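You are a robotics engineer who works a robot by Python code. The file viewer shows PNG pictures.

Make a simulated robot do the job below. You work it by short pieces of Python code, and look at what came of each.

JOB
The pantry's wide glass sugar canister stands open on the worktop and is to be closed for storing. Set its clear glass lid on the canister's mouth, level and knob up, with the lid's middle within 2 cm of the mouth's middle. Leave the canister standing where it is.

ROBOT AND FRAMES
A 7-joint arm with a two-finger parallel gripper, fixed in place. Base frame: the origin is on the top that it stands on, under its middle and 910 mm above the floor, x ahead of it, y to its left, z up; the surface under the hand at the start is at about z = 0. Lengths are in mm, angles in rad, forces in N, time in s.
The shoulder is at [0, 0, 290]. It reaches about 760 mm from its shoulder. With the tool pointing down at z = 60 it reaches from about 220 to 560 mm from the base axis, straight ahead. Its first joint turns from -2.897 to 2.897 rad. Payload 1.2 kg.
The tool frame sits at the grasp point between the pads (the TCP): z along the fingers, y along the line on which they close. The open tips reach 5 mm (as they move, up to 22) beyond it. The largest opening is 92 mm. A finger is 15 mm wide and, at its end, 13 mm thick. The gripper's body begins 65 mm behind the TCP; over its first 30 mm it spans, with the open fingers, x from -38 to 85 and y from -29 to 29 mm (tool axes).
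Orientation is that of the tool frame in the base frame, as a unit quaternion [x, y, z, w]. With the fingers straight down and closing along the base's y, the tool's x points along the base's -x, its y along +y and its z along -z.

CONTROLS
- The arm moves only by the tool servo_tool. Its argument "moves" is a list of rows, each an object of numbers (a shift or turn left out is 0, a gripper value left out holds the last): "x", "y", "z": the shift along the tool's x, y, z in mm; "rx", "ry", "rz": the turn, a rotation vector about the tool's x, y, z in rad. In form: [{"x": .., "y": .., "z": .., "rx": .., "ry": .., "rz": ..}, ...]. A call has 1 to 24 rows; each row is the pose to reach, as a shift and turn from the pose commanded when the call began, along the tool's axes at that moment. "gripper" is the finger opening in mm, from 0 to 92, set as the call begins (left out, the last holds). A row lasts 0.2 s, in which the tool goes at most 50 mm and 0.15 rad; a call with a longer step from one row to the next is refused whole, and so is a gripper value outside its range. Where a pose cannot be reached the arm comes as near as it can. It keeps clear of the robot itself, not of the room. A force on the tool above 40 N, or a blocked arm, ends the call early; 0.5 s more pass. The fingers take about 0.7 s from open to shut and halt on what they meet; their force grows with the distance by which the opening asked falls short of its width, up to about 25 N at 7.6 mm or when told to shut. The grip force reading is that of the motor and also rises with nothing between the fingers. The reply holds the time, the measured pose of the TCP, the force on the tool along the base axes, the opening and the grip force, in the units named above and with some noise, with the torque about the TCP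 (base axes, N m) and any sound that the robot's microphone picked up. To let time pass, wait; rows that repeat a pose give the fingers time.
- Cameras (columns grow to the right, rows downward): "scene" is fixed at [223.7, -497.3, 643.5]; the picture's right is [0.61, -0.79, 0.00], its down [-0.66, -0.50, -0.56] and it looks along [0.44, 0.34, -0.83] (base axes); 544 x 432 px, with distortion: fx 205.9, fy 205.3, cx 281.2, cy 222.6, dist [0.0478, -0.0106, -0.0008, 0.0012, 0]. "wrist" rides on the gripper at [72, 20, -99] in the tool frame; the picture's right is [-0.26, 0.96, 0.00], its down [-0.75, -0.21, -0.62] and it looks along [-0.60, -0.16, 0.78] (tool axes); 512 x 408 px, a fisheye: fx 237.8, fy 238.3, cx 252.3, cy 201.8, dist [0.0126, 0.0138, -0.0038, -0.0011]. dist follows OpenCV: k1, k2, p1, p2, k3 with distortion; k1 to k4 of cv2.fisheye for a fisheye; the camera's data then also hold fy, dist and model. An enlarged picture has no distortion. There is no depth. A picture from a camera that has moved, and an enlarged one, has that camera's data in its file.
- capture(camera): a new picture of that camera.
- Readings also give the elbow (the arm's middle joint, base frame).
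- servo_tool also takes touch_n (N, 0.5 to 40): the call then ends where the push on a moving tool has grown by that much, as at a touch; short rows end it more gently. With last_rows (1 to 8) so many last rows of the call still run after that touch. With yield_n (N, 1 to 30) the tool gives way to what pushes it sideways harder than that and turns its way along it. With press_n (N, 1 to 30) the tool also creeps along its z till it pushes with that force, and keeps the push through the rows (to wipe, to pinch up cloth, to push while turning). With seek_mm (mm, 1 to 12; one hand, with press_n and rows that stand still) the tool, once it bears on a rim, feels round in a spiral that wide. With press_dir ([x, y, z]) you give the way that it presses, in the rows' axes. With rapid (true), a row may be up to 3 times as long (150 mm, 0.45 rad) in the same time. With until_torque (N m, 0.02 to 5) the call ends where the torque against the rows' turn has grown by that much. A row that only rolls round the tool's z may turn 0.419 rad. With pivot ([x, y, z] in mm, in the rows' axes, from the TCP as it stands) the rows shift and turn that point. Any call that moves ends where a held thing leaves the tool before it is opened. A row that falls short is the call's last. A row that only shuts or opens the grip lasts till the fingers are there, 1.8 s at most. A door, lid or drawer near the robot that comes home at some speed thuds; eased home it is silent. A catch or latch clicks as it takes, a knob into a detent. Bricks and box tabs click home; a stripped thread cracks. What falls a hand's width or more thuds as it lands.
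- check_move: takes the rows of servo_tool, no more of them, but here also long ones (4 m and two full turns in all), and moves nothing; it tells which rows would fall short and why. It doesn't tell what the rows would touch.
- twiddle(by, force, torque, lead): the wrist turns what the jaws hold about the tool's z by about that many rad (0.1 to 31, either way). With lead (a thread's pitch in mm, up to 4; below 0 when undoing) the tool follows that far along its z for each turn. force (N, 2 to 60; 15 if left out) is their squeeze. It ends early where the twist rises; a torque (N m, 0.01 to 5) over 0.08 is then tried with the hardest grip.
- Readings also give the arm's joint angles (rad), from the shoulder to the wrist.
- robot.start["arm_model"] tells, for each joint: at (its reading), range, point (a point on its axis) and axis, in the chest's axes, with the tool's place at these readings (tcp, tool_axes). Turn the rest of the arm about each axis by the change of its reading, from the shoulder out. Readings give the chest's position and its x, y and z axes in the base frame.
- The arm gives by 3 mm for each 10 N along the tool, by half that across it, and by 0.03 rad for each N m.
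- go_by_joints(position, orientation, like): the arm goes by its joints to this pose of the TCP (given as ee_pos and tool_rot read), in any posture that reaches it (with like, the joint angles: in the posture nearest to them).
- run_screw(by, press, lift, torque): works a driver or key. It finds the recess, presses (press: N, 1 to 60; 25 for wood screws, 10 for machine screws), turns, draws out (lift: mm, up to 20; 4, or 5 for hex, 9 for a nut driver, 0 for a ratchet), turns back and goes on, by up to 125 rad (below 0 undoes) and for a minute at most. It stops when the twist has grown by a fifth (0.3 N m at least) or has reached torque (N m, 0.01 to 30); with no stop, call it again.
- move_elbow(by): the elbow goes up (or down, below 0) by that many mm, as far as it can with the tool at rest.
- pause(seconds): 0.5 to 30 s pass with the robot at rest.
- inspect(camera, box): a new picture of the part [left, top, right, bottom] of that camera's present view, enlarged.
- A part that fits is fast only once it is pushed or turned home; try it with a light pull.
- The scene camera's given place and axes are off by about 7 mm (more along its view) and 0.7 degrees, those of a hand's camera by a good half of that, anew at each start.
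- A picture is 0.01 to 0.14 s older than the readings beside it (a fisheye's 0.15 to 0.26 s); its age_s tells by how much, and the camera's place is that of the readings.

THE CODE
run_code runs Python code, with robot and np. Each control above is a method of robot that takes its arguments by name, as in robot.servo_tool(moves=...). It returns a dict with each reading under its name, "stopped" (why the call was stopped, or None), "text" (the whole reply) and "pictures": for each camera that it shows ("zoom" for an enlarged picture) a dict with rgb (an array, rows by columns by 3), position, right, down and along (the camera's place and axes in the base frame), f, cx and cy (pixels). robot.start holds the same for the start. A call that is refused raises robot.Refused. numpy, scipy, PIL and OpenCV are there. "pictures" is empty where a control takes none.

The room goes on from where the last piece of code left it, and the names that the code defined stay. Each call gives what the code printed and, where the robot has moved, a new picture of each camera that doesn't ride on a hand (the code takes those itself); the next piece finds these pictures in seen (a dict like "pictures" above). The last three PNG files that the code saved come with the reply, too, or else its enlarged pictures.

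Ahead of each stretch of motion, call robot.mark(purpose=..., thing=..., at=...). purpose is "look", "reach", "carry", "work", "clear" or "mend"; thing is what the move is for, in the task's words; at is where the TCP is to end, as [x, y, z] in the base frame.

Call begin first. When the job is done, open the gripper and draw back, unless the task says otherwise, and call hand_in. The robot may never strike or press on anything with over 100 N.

Request:
begin()

```text
The code runs in /workdir/runs/start0.
t: 0.0
ee_pos: [166.2, -285.8, 371.1]
tool_rot: [-0.001, 1.0, 0.0, -0.001]
wrist_force: [0.1, 0.0, -0.5]
ft_torque: [0.01, -0.02, 0.02]
width: 92.1
grip_force: 0.0
joint angles: [0.901, 0.105, -0.182, 1.614, -0.129, 1.424, -0.955]
elbow: [33.5, -49.6, 575.7]
chest position: [-0.3, -0.7, 290.1]
chest axes: [[1.0, 0.0004, 0.0], [-0.0004, 1.0, 0.0], [0.0, 0.0, 1.0]]
at 0 s; pictures: scene
```

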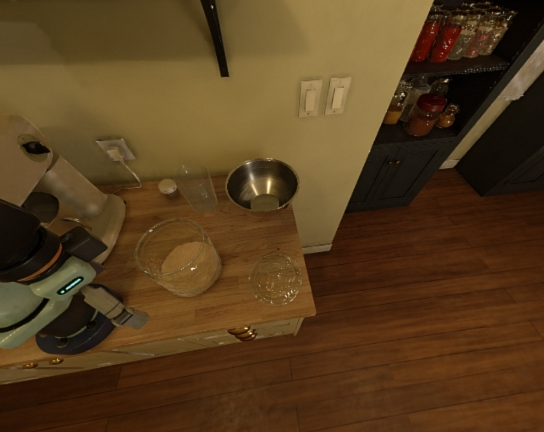

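```python
from PIL import Image
import cv2
print(robot.start.keys())
print(robot.start['arm_model'])
for k,v in robot.start['pictures'].items(): print(k,{a:b for a,b in v.items() if a!='rgb'})
def save(p,n,s=1):
    im=Image.fromarray(p['rgb']); 
    if s!=1: im=im.resize((int(im.width*s),int(im.height*s)),Image.LANCZOS)
    im.save(n)
z1=robot.inspect(camera='scene',box=[230,240,320,312])['pictures']['zoom']
z2=robot.inspect(camera='scene',box=[120,205,240,305])['pictures']['zoom']
w0=robot.capture(camera='wrist')['pictures']['wrist']
for p in (z1,z2,w0): print(p['rgb'].shape,{a:b for a,b in p.items() if a!='rgb'})
save(z1,'a.png',2);save(z2,'b.png',2);save(w0,'c.png',2)
```

```text
dict_keys(['stopped', 'text', 't', 'ee_pos', 'tool_rot', 'wrist_force', 'ft_torque', 'width', 'grip_force', 'joint angles', 'elbow', 'chest position', 'chest axes', 'pictures', 'arm_model'])
{'at': [0.90111, 0.10402, -0.18117, 1.61478, -0.12828, 1.42349, -0.95487], 'range': [[-2.86234, 2.86234], [-1.46608, 2.05949], [-2.56563, 2.56563], [0.03491, 2.56563], [-1.46608, 1.46608], [-2.00713, 2.00713], [-3.00197, 3.00197]], 'point': [[0.0, 0.0, -100.0], [0.0, 0.0, 0.0], [5.6, -7.1, 86.6], [32.7, -50.0, 285.4], [135.2, -242.4, 283.6], [166.1, -286.0, 275.7], [166.1, -286.0, 205.7]], 'axis': [[0.0, 0.0, -1.0], [0.784, 0.6208, 0.0], [0.0644, -0.0813, 0.9946], [0.8824, 0.4702, -0.0187], [-0.0848, 0.1198, -0.9892], [0.8159, 0.5782, 0.0001], [0.0, 0.0001, -1.0]], 'slides': [False, False, False, False, False, False, False], 'tcp': [166.1, -286.0, 79.7], 'tool_axes': [[-1.0, -0.0005, 0.0], [-0.0005, 1.0, 0.0001], [0.0, 0.0001, -1.0]]}
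scene {'position': array([ 223.7, -497.3,  643.5]), 'right': array([ 0.6076, -0.7943,  0.    ]), 'down': array([-0.6588, -0.5039, -0.5587]), 'along': array([ 0.4437,  0.3394, -0.8294]), 'f': 205.9, 'cx': 281.2, 'cy': 222.6, 'fy': 205.3, 'dist': array([ 0.0478, -0.0106, -0.0008,  0.0012,  0.    ]), 'model': 'radial', 'age_s': 0.117}
wrist {'position': array([  94.2, -266.2,  466.6]), 'right': array([2.605e-01, 9.655e-01, 5.000e-04]), 'down': array([ 0.7538, -0.2037,  0.6247]), 'along': array([ 0.6033, -0.1623, -0.7809]), 'f': 237.8, 'cx': 252.3, 'cy': 201.8, 'fy': 238.3, 'dist': array([ 0.0126,  0.0138, -0.0038, -0.0011]), 'model': 'fisheye', 'age_s': 0.195}
(435, 544, 3) {'position': array([ 223.7, -497.3,  643.5]), 'right': array([ 0.6076, -0.7943,  0.    ]), 'down': array([-0.6588, -0.5039, -0.5587]), 'along': array([ 0.4437,  0.3394, -0.8294]), 'f': 1247.6, 'cx': 309.4, 'cy': -105.0, 'age_s': 0.117}
(435, 544, 3) {'position': array([ 223.7, -497.3,  643.5]), 'right': array([ 0.6076, -0.7943,  0.    ]), 'down': array([-0.6588, -0.5039, -0.5587]), 'along': array([ 0.4437,  0.3394, -0.8294]), 'f': 899.5, 'cx': 705.9, 'cy': 76.9, 'age_s': 0.117}
(408, 512, 3) {'position': array([  94.2, -266.2,  466.6]), 'right': array([2.605e-01, 9.655e-01, 5.000e-04]), 'down': array([ 0.7538, -0.2037,  0.6247]), 'along': array([ 0.6033, -0.1623, -0.7809]), 'f': 237.8, 'cx': 252.3, 'cy': 201.8, 'fy': 238.3, 'dist': array([ 0.0126,  0.0138, -0.0038, -0.0011]), 'model': 'fisheye', 'age_s': 0.195}
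at 0 s; pictures: a.png, b.png, c.png
```

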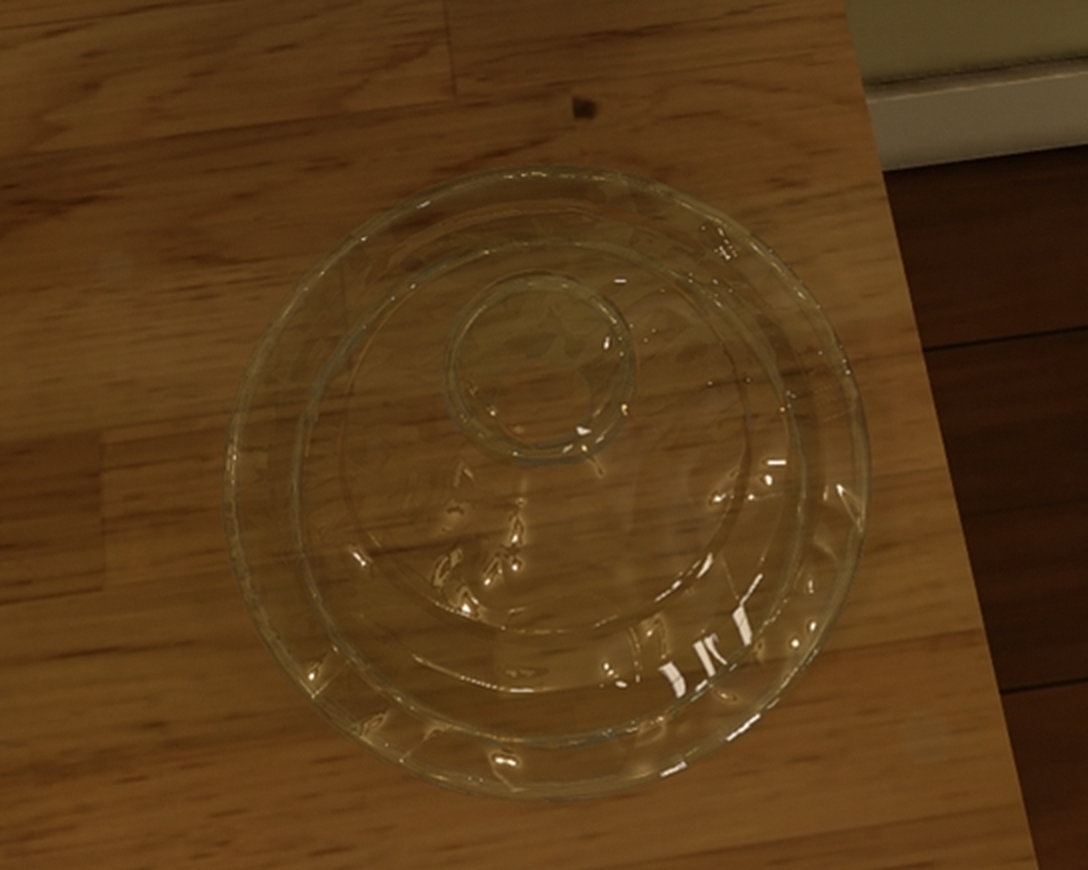

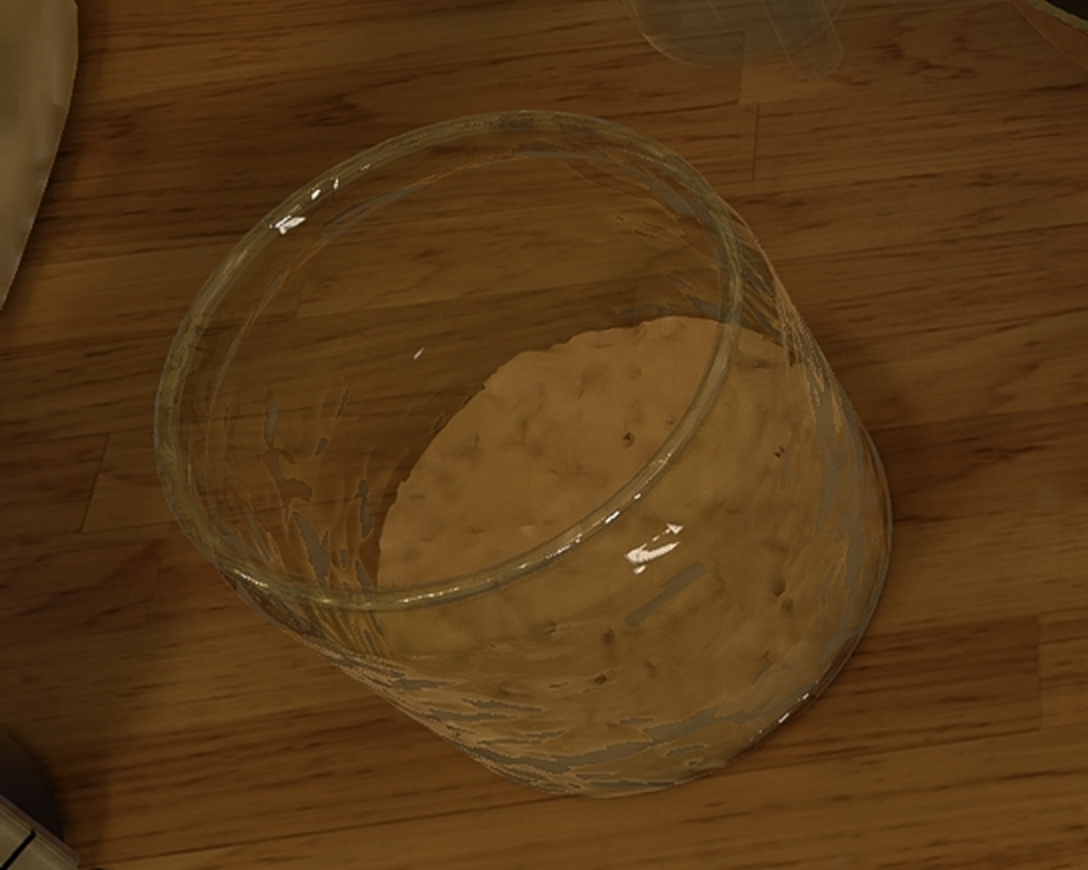

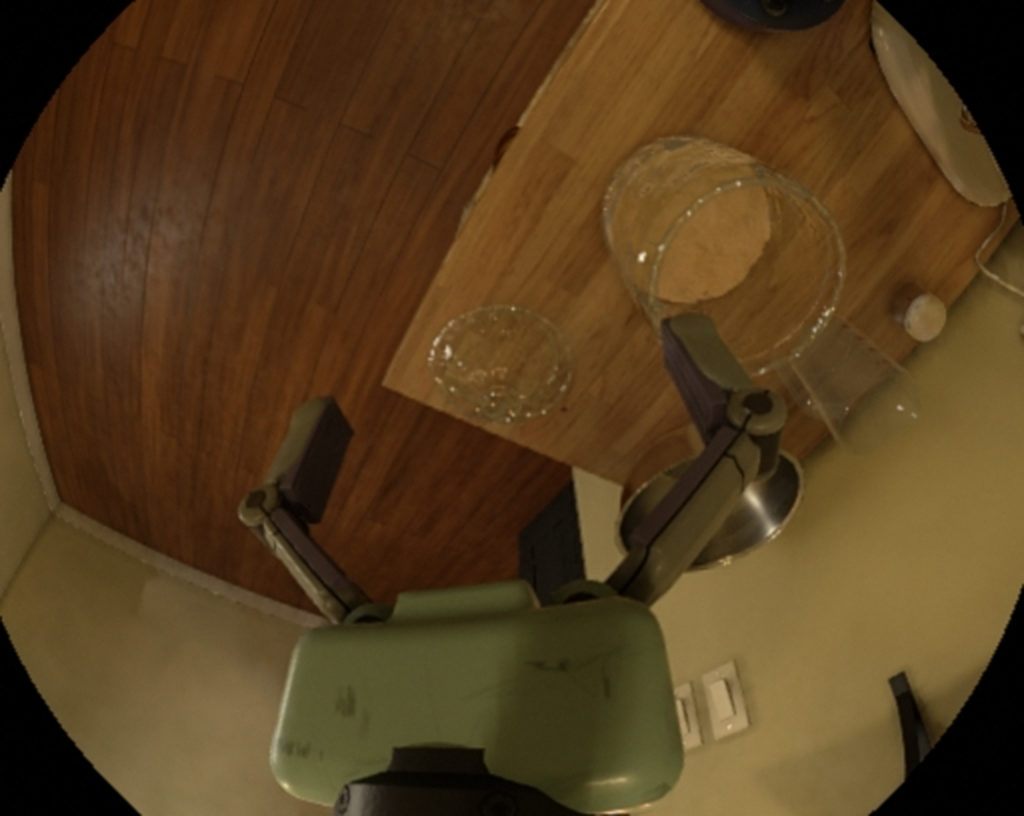

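```python
z3=robot.inspect(camera='wrist',box=[200,142,300,222])['pictures']['zoom']
z4=robot.inspect(camera='wrist',box=[280,60,445,192])['pictures']['zoom']
for p in (z3,z4): print(p['rgb'].shape,{a:b for a,b in p.items() if a!='rgb'})
save(z3,'a.png',2);save(z4,'b.png',2)
```

```text
(512, 512, 3) {'position': array([  94.2, -266.2,  466.6]), 'right': array([2.605e-01, 9.655e-01, 5.000e-04]), 'down': array([ 0.7538, -0.2037,  0.6247]), 'along': array([ 0.6033, -0.1623, -0.7809]), 'f': 1176.1, 'cx': 267.8, 'cy': 358.0, 'age_s': 0.195}
(512, 512, 3) {'position': array([  94.2, -266.2,  466.6]), 'right': array([2.605e-01, 9.655e-01, 5.000e-04]), 'down': array([ 0.7538, -0.2037,  0.6247]), 'along': array([ 0.6033, -0.1623, -0.7809]), 'f': 466.6, 'cx': -54.7, 'cy': 473.4, 'age_s': 0.195}
at 0 s; pictures: a.png, b.png
```

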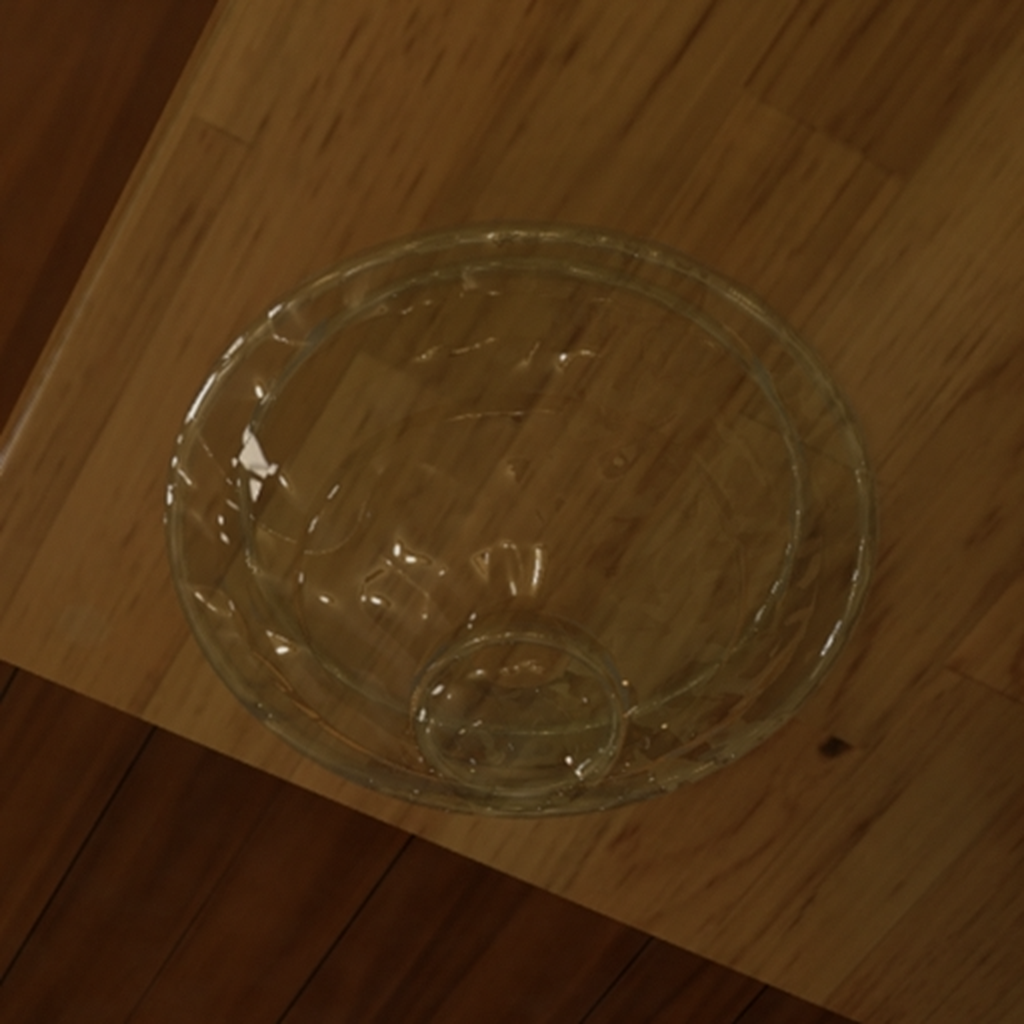

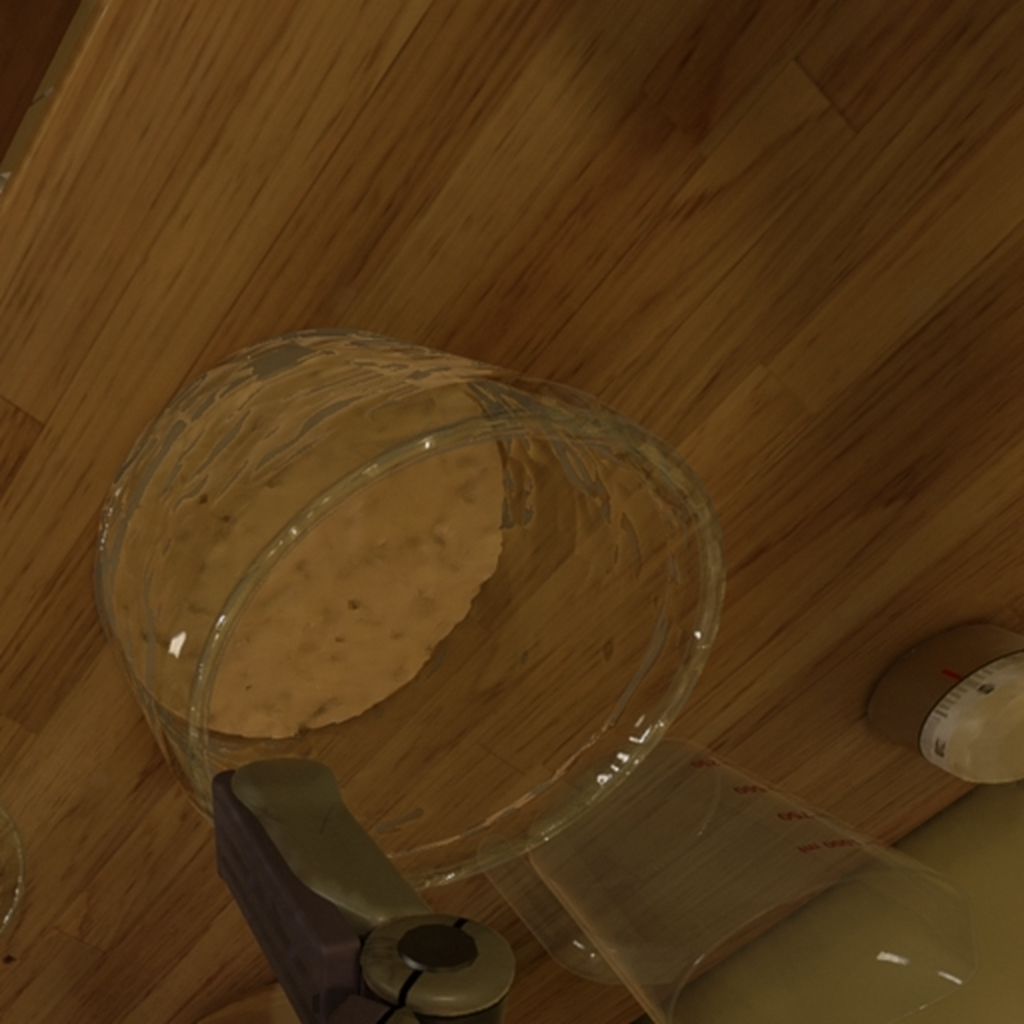

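```python
from scipy.optimize import least_squares
from scipy.spatial.transform import Rotation as Rot
def ray(p,u,v,s=2):
    u=(u+0.5)/s-0.5; v=(v+0.5)/s-0.5
    d=p['right']*(u-p['cx'])/p['f']+p['down']*(v-p['cy'])/p.get('fy',p['f'])+p['along']
    return np.array(p['position'],float),d/np.linalg.norm(d)
def onz(p,u,v,z,s=2):
    o,d=ray(p,u,v,s); return o+d*(z-o[2])/d[2]
def proj(p,X,s=2):
    X=np.atleast_2d(X)-p['position']; z=X@p['along']
    u=X@p['right']/z*p['f']+p['cx']; v=X@p['down']/z*p.get('fy',p['f'])+p['cy']
    return np.c_[(u+.5)*s-.5,(v+.5)*s-.5]
def tri(rs):
    A=np.zeros((3,3));b=np.zeros(3)
    for o,d in rs:
        M=np.eye(3)-np.outer(d,d);A+=M;b+=M@o
    X=np.linalg.solve(A,b)
    return X,[float(np.linalg.norm(np.cross(X-o,d))) for o,d in rs]
np.set_printoptions(precision=1,suppress=True)
print('knot',tri([ray(z1,584,107),ray(z3,834,746)]),onz(z1,584,107,0),onz(z3,834,746,0))
print('joint',tri([ray(z1,105,590),ray(z3,746,92)]),onz(z1,105,590,0),onz(z3,746,92,0))
print('joint',tri([ray(z1,103,431),ray(z3,903,178)]),onz(z1,103,431,0),onz(z3,903,178,0))
print('sugar',tri([ray(z2,628,438),ray(z4,354,605)]))
print('knob',tri([ray(z1,540,367),ray(z3,521,712)]))
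def fitc(obs,x0):
    def res(x):
        r=[]
        for p,pts in obs:
            for u,v in pts:
                r.append(np.linalg.norm(onz(p,u,v,x[2])[:2]-x[:2])-x[3])
        return np.array(r)
    s=least_squares(res,x0); return s.x,np.std(s.fun)
def fit1(p,pts,z):
    P=np.array([onz(p,u,v,z)[:2] for u,v in pts])
    s=least_squares(lambda x:np.linalg.norm(P-x[:2],axis=1)-x[2],[*P.mean(0),50]); return s.x,round(float(np.std(s.fun)),2)
lid1=[(545,165),(362,232),(250,355),(223,480),(245,610),(310,705),(420,778),(545,801),(680,775),(770,715),(845,600),(871,470),(850,355),(790,260),(690,193)]
lid3=[(520,221),(350,259),(235,340),(165,500),(190,620),(260,720),(380,792),(530,818),(680,792),(790,720),(855,620),(876,520),(840,395),(750,295),(640,240)]
print('lid',fitc([(z1,lid1),(z3,lid3)],[380,-370,10,80]))
for z in (0,10,20): print(z,fit1(z1,lid1,z),fit1(z3,lid3,z))
m2=[(530,110),(400,138),(280,207),(190,315),(154,430),(175,525),(240,585),(360,612),(480,592),(600,532),(690,445),(738,340),(742,250),(700,175),(620,123)]
m4=[(520,412),(420,430),(320,493),(240,577),(198,665),(190,740),(440,886),(540,848),(630,775),(700,675),(725,570),(705,490),(640,435)]
print('mouth',fitc([(z2,m2),(z4,m4)],[280,-170,150,80]))
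for z in (140,160,180): print(z,fit1(z2,m2,z),fit1(z4,m4,z))
k1=[(540,270),(470,300),(444,365),(470,435),(540,465),(610,435),(636,368),(608,298)]
k3=[(520,615),(440,650),(410,715),(440,780),(520,805),(600,780),(634,710),(600,645)]
print('knob',fitc([(z1,k1),(z3,k3)],[380,-370,60,20]))
```

```text
knot (array([ 473.2, -293.2,    9.8]), [2.752316523302041, 2.75231652330196]) [ 475.  -292.4    0. ] [ 484.  -291.9    0. ]
joint (array([ 294.4, -280. ,   13.1]), [4.929644510610082, 4.929644510610071]) [ 292.2 -279.3    0. ] [ 304.4 -277.1    0. ]
joint (array([ 322.8, -251.5,   12.6]), [3.6472811207790556, 3.6472811207789912]) [ 322.2 -249.6    0. ] [ 332.3 -248.6    0. ]
sugar (array([ 272.2, -114.1,   67.9]), [2.7566280489697785, 2.7566280489697763])
knob (array([ 384.8, -350.2,   84.3]), [3.031185862298368, 3.0311858622982637])
lid (array([ 384.3, -351.3,   25.1,   81.8]), np.float64(3.0415157330044558))
0 (array([ 387.7, -348.4,   85.4]), 0.71) (array([ 404. , -353.1,   85.5]), 0.72)
10 (array([ 385.2, -350.7,   84.1]), 0.7) (array([ 397.3, -351.2,   83.7]), 0.7)
20 (array([ 382.6, -353.1,   82.7]), 0.69) (array([ 390.7, -349.4,   81.8]), 0.69)
mouth (array([ 251.9, -136.4,  194. ,   78.3]), np.float64(2.1019492266219784))
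140 (array([253.8, -94.8,  88.8]), 0.51) (array([ 284. , -107.9,   92.3]), 1.19)
160 (array([ 252.6, -110.8,   85.3]), 0.49) (array([ 272.4, -117.6,   86.6]), 1.12)
180 (array([ 251.4, -126.8,   81.7]), 0.47) (array([ 260.8, -127.3,   81. ]), 1.05)
knob (array([ 384.6, -350.3,   86.3,   23.7]), np.float64(2.4583640785166208))
at 0 s; pictures: none, as the robot has not moved
```

```python
def ortho(p,x0,x1,y0,y1,z=0,res=0.5):
    xs=np.arange(x0,x1,res); ys=np.arange(y1,y0,-res)
    X,Y=np.meshgrid(xs,ys)
    uv=proj(p,np.c_[X.ravel(),Y.ravel(),np.full(X.size,z)],1).astype(np.float32)
    return cv2.remap(p['rgb'],uv[:,0].reshape(X.shape),uv[:,1].reshape(X.shape),cv2.INTER_CUBIC)
zs=robot.inspect(camera='scene',box=[110,175,330,350])['pictures']['zoom']
zw=robot.inspect(camera='wrist',box=[185,30,420,250])['pictures']['zoom']
zg=robot.inspect(camera='scene',box=[20,215,170,365])['pictures']['zoom']
A=ortho(zs,50,650,-520,200,res=0.8);B=ortho(zw,50,650,-520,200,res=0.8)
Image.fromarray(np.clip(np.hstack([A,B])*1.8,0,255).astype(np.uint8)).save('a.png')
save(zg,'b.png',2)
save(robot.start['pictures']['scene'],'c.png',2)
```

```text
at 0 s; pictures: a.png, b.png, c.png
```

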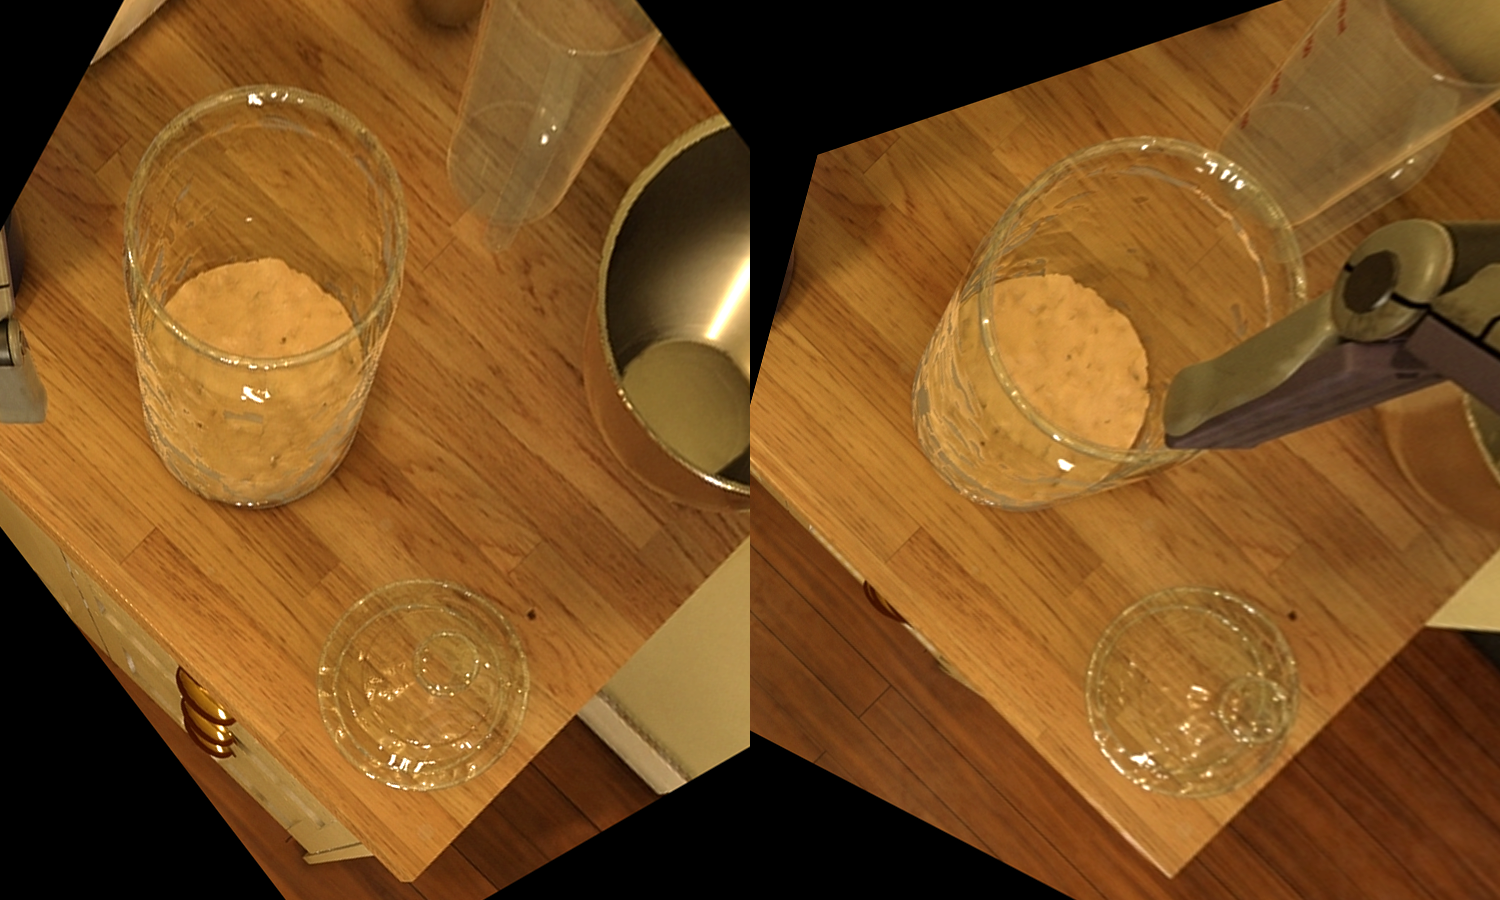

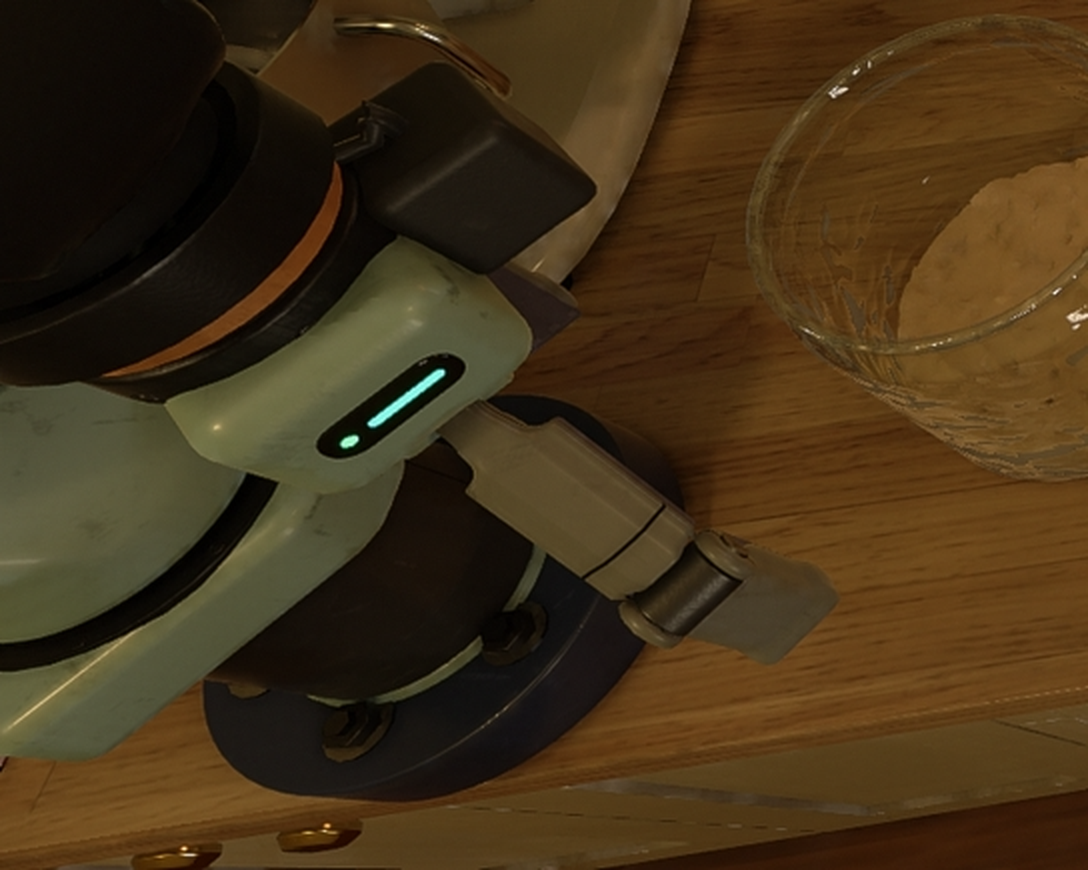

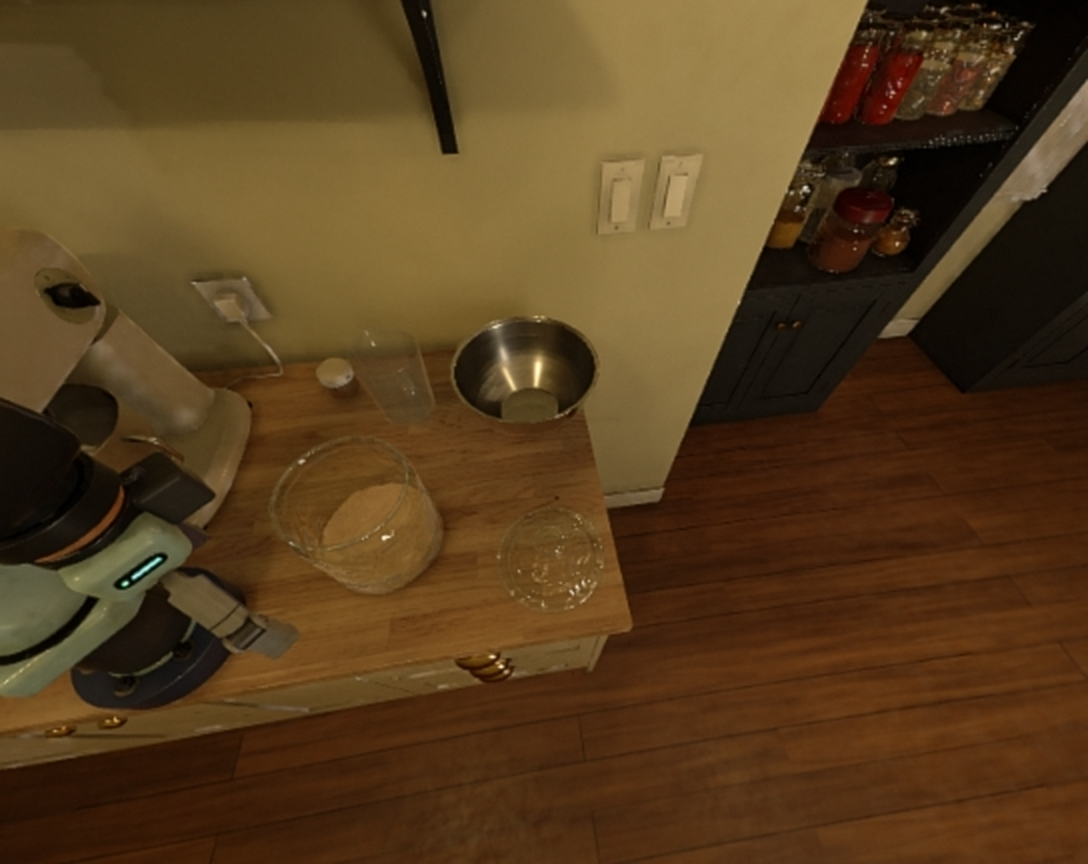

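```python
def hp(I):
    g=cv2.cvtColor(I,cv2.COLOR_RGB2GRAY).astype(np.float32)
    return cv2.GaussianBlur(g,(0,0),1.0)-cv2.GaussianBlur(g,(0,0),8)
def match(pa,pb,pts,half=22,sr=22,res=0.8,thr=0.7):
    out=[]
    for x,y in pts:
        a=ortho(pa,x-half,x+half,y-half,y+half,res=res); b=ortho(pb,x-half-sr,x+half+sr,y-half-sr,y+half+sr,res=res)
        if (a.sum(2)==0).any(): continue
        m=cv2.matchTemplate(hp(b),hp(a),cv2.TM_CCOEFF_NORMED)
        _,mx,_,(i,j)=cv2.minMaxLoc(m)
        if mx<thr or min(i,j)==0 or i==m.shape[1]-1 or j==m.shape[0]-1: continue
        di=0.5*(m[j,i-1]-m[j,i+1])/(m[j,i-1]-2*mx+m[j,i+1]); dj=0.5*(m[j-1,i]-m[j+1,i])/(m[j-1,i]-2*mx+m[j+1,i])
        dx=(i+di)*res-sr; dy=sr-(j+dj)*res
        out.append((x,y,dx,dy,mx,proj(pa,[x,y,0])[0],proj(pb,[x+dx,y+dy,0])[0]))
    return out
pts=[(50+0.8*u,200-0.8*v) for u,v in [(80,470),(140,540),(200,580),(260,560),(320,575),(270,640),(340,540),(400,500),(450,480),(480,540),(540,560),(560,610),(600,540),(640,560),(520,500),(600,610),(90,300),(100,180),(90,380),(200,70),(330,50),(400,60),(400,825),(290,720)]]
M=match(zs,zw,pts,thr=0.6)
for m in M: print(np.array(m[:4]),round(m[4],2))
```

```text
[ 114.  -176.    13.2    0.4] 0.93
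[ 162.  -232.    12.2    0.5] 0.93
[ 210.  -264.    11.6    0.5] 0.96
[ 258.  -248.    10.7    0.3] 0.95
[ 306.  -260.    10.1    0.4] 0.94
[ 266.  -312.     9.8    1. ] 0.95
[ 322.  -232.    10.6   -0.4] 0.92
[ 370.  -200.    11.    -1.1] 0.86
[ 410.  -184.    10.8   -1.3] 0.87
[ 434.  -232.    10.1   -1.1] 0.95
[ 482.  -248.     9.4   -0.9] 0.92
[ 498.  -288.     8.3   -0.6] 0.94
[ 530.  -232.     9.3   -1.1] 0.89
[ 562.  -248.     9.    -1.4] 0.84
[ 466.  -200.    10.1   -1.1] 0.93
[ 530.  -288.     8.8   -0.8] 0.86
[122.  -40.   14.2  -0.2] 0.88
[130.   56.   14.8  -0.5] 0.93
[ 122.  -104.    14.    -0.4] 0.95
[ 282.  -376.     9.2    1.3] 0.72
at 0 s; pictures: none, as the robot has not moved
```

```python
def adj(p,e):
    # e: shift (camera axes) and rotation (camera axes)
    R=np.c_[p['right'],p['down'],p['along']]
    R2=R@Rot.from_rotvec(e[3:]).as_matrix()
    q=dict(p); q['position']=p['position']+R@e[:3]; q['right'],q['down'],q['along']=R2.T
    return q
def bres(x):
    es,ew=x[:6],x[6:12]
    a,b=adj(zs,es),adj(zw,ew)
    r=[]
    for m in M: r+=list((onz(a,*m[5],x[12])-onz(b,*m[6],x[12]))[:2]/0.4)
    for (p,e,pts) in ((z2,es,m2),(z4,ew,m4)):
        q=adj(p,e)
        r+=[(np.linalg.norm(onz(q,u,v,x[15])[:2]-x[13:15])-x[16])/1.5 for u,v in pts]
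    r+=list(es/np.array([4,4,7,.008,.008,.008]))+list(ew/np.array([2.3,2.3,4,.0045,.0045,.0045]))+[x[12]/1.0]
    return np.array(r)
s=least_squares(bres,np.r_[np.zeros(13),254,-133,185,80],x_scale=np.r_[[1,1,1,.002,.002,.002]*2,np.ones(5)])
es,ew=s.x[:6],s.x[6:12]
print(es[:3],np.degrees(es[3:]),ew[:3],np.degrees(ew[3:]),s.x[12:],s.cost)
print('lid',fitc([(adj(z1,es),lid1),(adj(z3,ew),lid3)],[380,-370,10,80]))
print('knob',fitc([(adj(z1,es),k1),(adj(z3,ew),k3)],[380,-370,60,20]))
i1=[(545,240),(410,283),(325,370),(293,480),(315,610),(400,705),(540,748),(680,715),(775,615),(806,490),(780,370),(690,275)]
i3=[(520,260),(370,295),(270,390),(238,500),(265,610),(360,695),(520,735),(680,698),(775,605),(806,490),(770,375),(660,290)]
print('inner ring',fitc([(adj(z1,es),i1),(adj(z3,ew),i3)],[380,-370,10,60]))
cur=dict(p=np.array(robot.start['ee_pos']),R=Rot.from_quat(robot.start['tool_rot']))
R0=Rot.from_quat([0,1,0,0])
def rows(poses,p0=None,Rr=None):
    p0=cur['p'] if p0 is None else p0; Rr=cur['R'] if Rr is None else Rr
    out=[]
    for p,R in poses:
        d=Rr.inv().apply(np.array(p)-p0); r=(Rr.inv()*R).as_rotvec()
        out.append(dict(zip(['x','y','z','rx','ry','rz'],map(float,np.r_[d,r]))))
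    return out
for yaw in (0,-0.4):
    R=Rot.from_euler('z',yaw)*R0
    print(robot.check_move(moves=rows([([385,-350,170],R),([388,-350,70],R),([388,-350,200],R),([370,-320,280],R),([254,-133,300],R),([254,-133,240],R),([254,-133,360],R)]))['text'])
```

```text
[2.8 0.1 5.9] [0.4 0.4 0.2] [ 0.3 -0.7 -1.8] [-0.2 -0.2 -0.3] [   0.1  262.  -126.3  175.5   82. ] 13.441491710370775
lid (array([ 393.6, -352.9,   15.6,   83.1]), np.float64(0.9310162123420039))
knob (array([ 393.5, -351.9,   78. ,   24.1]), np.float64(1.0924774156509143))
inner ring (array([ 393.6, -353.1,    1.8,   67.5]), np.float64(0.9035177008230965))
every row is in reach
every row is in reach
at 0 s; pictures: scene
```

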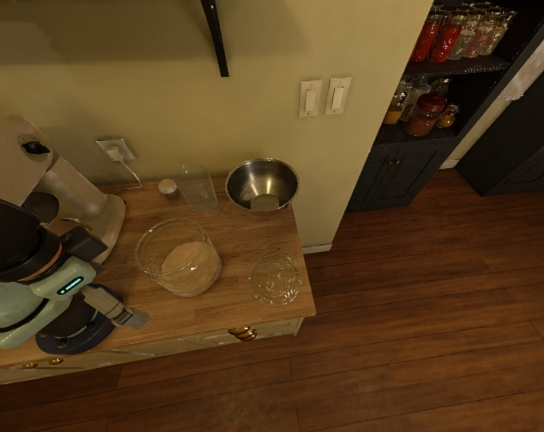

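```python
def upd(r):
    print({k:r[k] for k in ('t','ee_pos','tool_rot','wrist_force','ft_torque','width','grip_force','stopped')})
def path(wps,n,ease=True):
    from scipy.interpolate import make_interp_spline
    W=np.array([cur['p']]+[np.array(w,float) for w in wps])
    d=np.r_[0,np.cumsum(np.linalg.norm(np.diff(W,axis=0),axis=1))]; d/=d[-1]
    sp=make_interp_spline(d,W,k=min(2,len(W)-1))
    t=np.arange(1,n+1)/n
    if ease: t=0.5-0.5*np.cos(np.pi*t)
    return sp(t)
def go(P,R=R0,**kw):
    r=robot.servo_tool(moves=rows([(p,R) for p in P]),**kw)
    if r['stopped'] is None: cur['p']=np.array(P[-1],float); cur['R']=R
    else: cur['p']=np.array(r['ee_pos']); cur['R']=Rot.from_quat(r['tool_rot'])
    upd(r); return r
robot.mark(purpose='reach',thing="the glass lid's knob",at=[393.5,-352.5,150])
r=go(path([[310,-332,285],[393.5,-352.5,150]],13))
w1=robot.capture(camera='wrist')['pictures']['wrist']
save(w1,'a.png',2)
```

```text
{'t': 3.0, 'ee_pos': [394.2, -352.3, 149.0], 'tool_rot': [0.0, 1.0, 0.0, -0.001], 'wrist_force': [-0.4, -0.3, 0.4], 'ft_torque': [-0.03, 0.02, -0.02], 'width': 92.1, 'grip_force': 0.0, 'stopped': None}
at 3 s; pictures: scene, a.png
```

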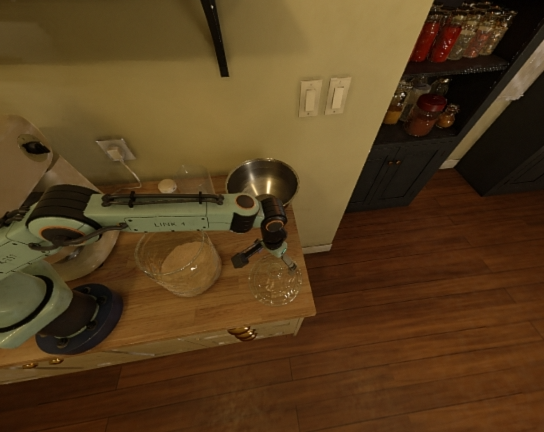

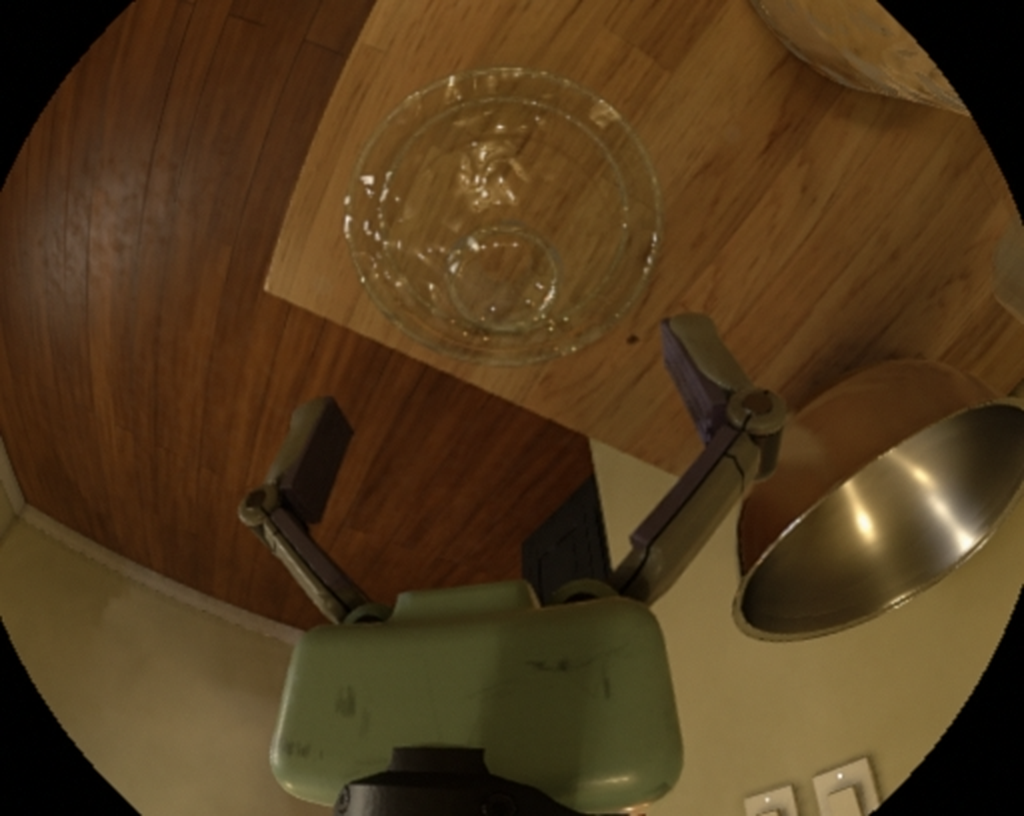

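```python
z5=robot.inspect(camera='wrist',box=[165,25,340,195])['pictures']['zoom']
z6=robot.inspect(camera='wrist',box=[207,80,297,170])['pictures']['zoom']
z7=robot.inspect(camera='wrist',box=[150,0,420,240])['pictures']['zoom']
def over(p,circs,n,g=1.7):
    I=np.array(Image.fromarray(np.clip(p['rgb']*g,0,255).astype(np.uint8)).resize((p['rgb'].shape[1]*2,p['rgb'].shape[0]*2),Image.LANCZOS))
    t=np.linspace(0,2*np.pi,48,endpoint=False)
    for c in circs:
        for u,v in proj(p,np.c_[c[0]+c[3]*np.cos(t),c[1]+c[3]*np.sin(t),np.full(48,c[2])]):
            cv2.circle(I,(int(round(u)),int(round(v))),1,(0,255,255),-1)
    Image.fromarray(I).save(n)
over(adj(z5,ew),[[393.6,-352.9,15.6,83.1],[393.5,-351.9,78,24.1],[393.6,-353.1,1.8,67.5]],'a.png')
over(z6,[],'b.png')
```

```text
at 3 s; pictures: a.png, b.png
```

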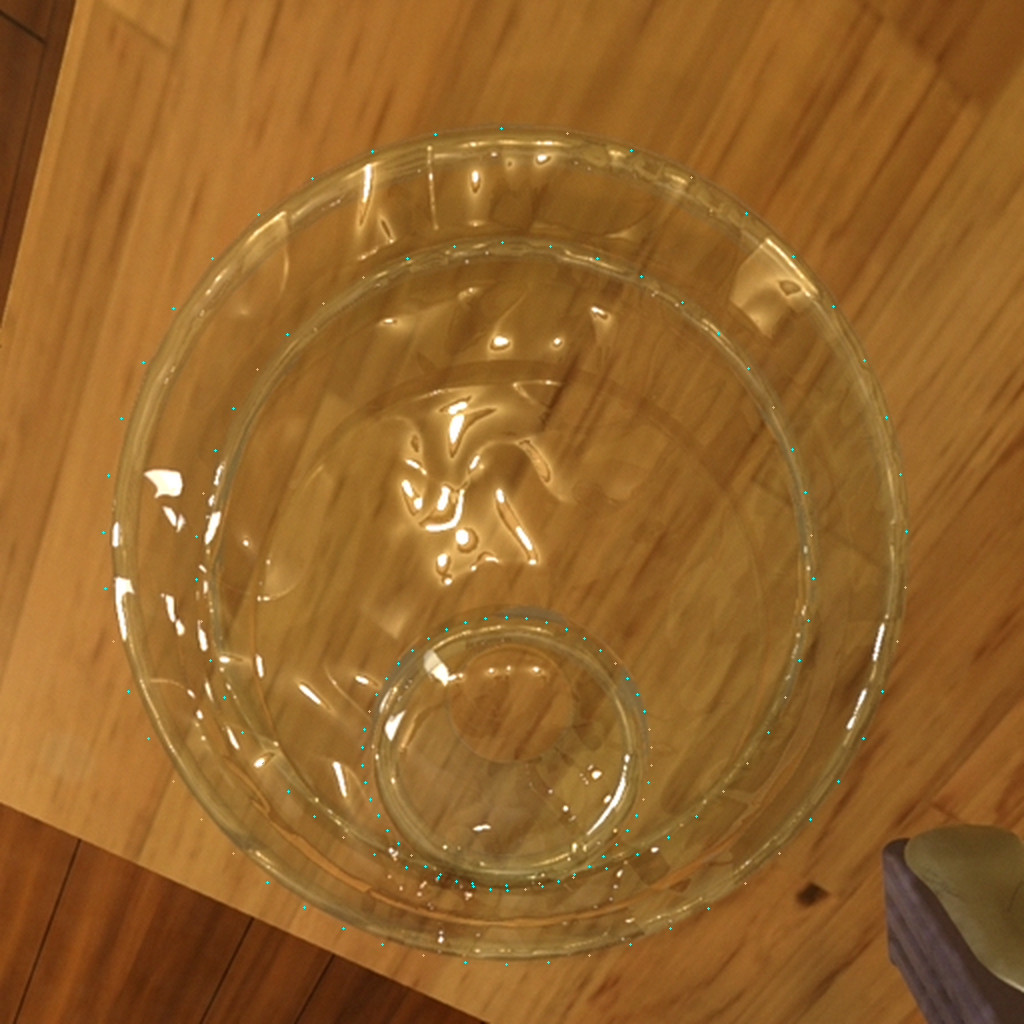

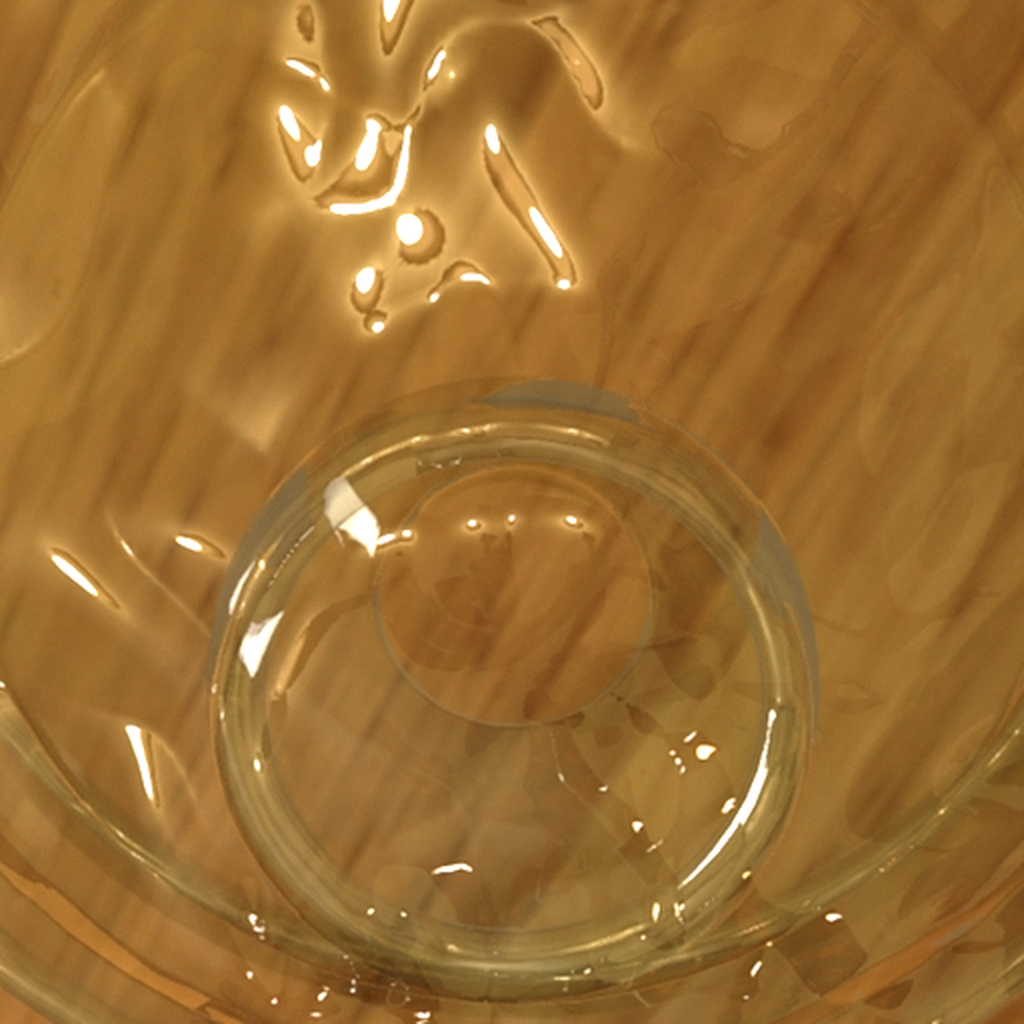

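```python
pts2=[(290,-280),(306,-255),(330,-240),(370,-225),(410,-215),(434,-232),(470,-250),(490,-285),(280,-320),(282,-365),(450,-200),(395,-240)]
M2=match(zw,z7,pts2,half=18,sr=14,thr=0.6)
for m in M2: print(np.array(m[:4]),round(m[4],2))
def bres2(x):
    r=list(bres(x)); a,b=adj(zw,x[6:12]),adj(z7,x[6:12])
    for m in M2: r+=list((onz(a,*m[5],x[12])-onz(b,*m[6],x[12]))[:2]/0.7)
    return np.array(r)
s2=least_squares(bres2,s.x,x_scale=np.r_[[1,1,1,.002,.002,.002]*2,np.ones(5)])
es,ew=s2.x[:6],s2.x[6:12]
print(es[:3],np.degrees(es[3:]),ew[:3],np.degrees(ew[3:]),s2.x[12:],s2.cost)
lid5=[(510,125),(370,155),(215,263),(128,420),(111,540),(135,690),(240,850),(385,940),(510,960),(670,925),(810,817),(885,690),(909,540),(868,360),(750,210),(635,147)]
print('lid',fitc([(adj(z1,es),lid1),(adj(z3,ew),lid3),(adj(z5,ew),lid5)],[380,-370,10,80]))
k6=[(515,376),(350,420),(240,545),(209,690),(255,870),(370,968),(510,1000),(660,965),(775,860),(819,690),(780,530),(670,420)]
print('knob',fitc([(adj(z1,es),k1),(adj(z3,ew),k3),(adj(z6,ew),k6)],[380,-370,60,20]))
t1=[(540,277),(475,303),(453,365),(478,428),(540,450),(603,428),(627,365),(603,302)]
t3=[(520,634),(450,658),(420,718),(447,778),(520,800),(593,775),(620,715),(590,658)]
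t6=[(510,428),(370,465),(262,570),(232,700),(270,850),(380,945),(510,970),(650,938),(755,840),(793,700),(755,560),(650,460)]
print('knob top ring',fitc([(adj(z1,es),t1),(adj(z3,ew),t3),(adj(z6,ew),t6)],[380,-370,60,20]))
n6=[(510,465),(415,500),(373,595),(415,692),(510,727),(612,690),(653,600),(612,503)]
for z in (45,50,55,60,65): print('neck',z,fit1(adj(z6,ew),n6,z))
d5=[(510,362),(370,400),(255,620),(740,500),(660,420),(768,620)]
for z in (30,35,40,45): print('dome',z,fit1(adj(z5,ew),d5,z))
```

```text
[ 290.  -280.     2.3   -0.9] 0.94
[ 306.  -255.     2.    -1.2] 0.92
[ 330.  -240.     1.6   -0.9] 0.94
[ 370.  -225.     1.1   -1.3] 0.91
[ 410.  -215.     0.7   -0.9] 0.95
[ 434.  -232.     0.7   -0.9] 0.93
[ 470.  -250.    -0.1   -0.5] 0.71
[ 490.  -285.     0.4   -1. ] 0.81
[ 280.  -320.     1.7   -0.7] 0.87
[ 282.  -365.     2.4   -0.6] 0.67
[ 450.  -200.     0.4   -1.2] 0.96
[ 395.  -240.     1.1   -1.2] 0.92
[ 3.5 -0.1  4.6] [0.4 0.2 0.2] [ 0.5 -0.2 -4.4] [-0.  -0.1 -0.4] [  -0.1  260.4 -124.4  176.1   82.4] 16.759855642973047
lid (array([ 392.3, -351.2,   15.4,   83.3]), np.float64(0.7684884490361491))
knob (array([ 392.1, -350.5,   78.4,   24.2]), np.float64(0.9632111350758075))
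knob top ring (array([ 391.8, -350.6,   80.3,   21.6]), np.float64(0.6757001604568236))
neck 45 (array([ 395.6, -351.6,   12.2]), 0.19)
neck 50 (array([ 393.7, -351.1,   11.9]), 0.19)
neck 55 (array([ 391.8, -350.6,   11.6]), 0.18)
neck 60 (array([ 390. , -350. ,   11.3]), 0.18)
neck 65 (array([ 388.1, -349.5,   11. ]), 0.17)
dome 30 (array([ 392.2, -350.6,   51.7]), 0.56)
dome 35 (array([ 390.5, -350.2,   50.5]), 0.55)
dome 40 (array([ 388.8, -349.7,   49.3]), 0.53)
dome 45 (array([ 387.2, -349.2,   48.2]), 0.52)
at 3 s; pictures: none, as the robot has not moved
```

```python
G=np.array([392.0,-350.8,76.0])
robot.mark(purpose='reach',thing="the glass lid's knob",at=G.tolist())
r=go(path([G],6),gripper=74)
if r['stopped'] is None and abs(r['wrist_force'][2])<3:
    r=go([G],gripper=0)
w2=robot.capture(camera='wrist')['pictures']['wrist']
save(w2,'a.png',2)
z8=robot.inspect(camera='scene',box=[230,240,320,312])['pictures']['zoom']
over(adj(z8,es),[[392.3,-351.2,15.4,83.3]],'b.png')
```

```text
{'t': 4.6, 'ee_pos': [392.8, -351.2, 73.1], 'tool_rot': [0.0, 1.0, 0.0, -0.001], 'wrist_force': [-1.3, -0.6, -0.3], 'ft_torque': [0.01, 0.01, -0.02], 'width': 73.8, 'grip_force': 0.1, 'stopped': None}
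{'t': 6.1, 'ee_pos': [392.0, -351.0, 73.0], 'tool_rot': [0.0, 1.0, 0.0, -0.001], 'wrist_force': [-0.8, 0.5, 2.2], 'ft_torque': [-0.35, -0.13, 0.01], 'width': 45.5, 'grip_force': 24.8, 'stopped': None}
at 6 s; pictures: scene, a.png, b.png
```

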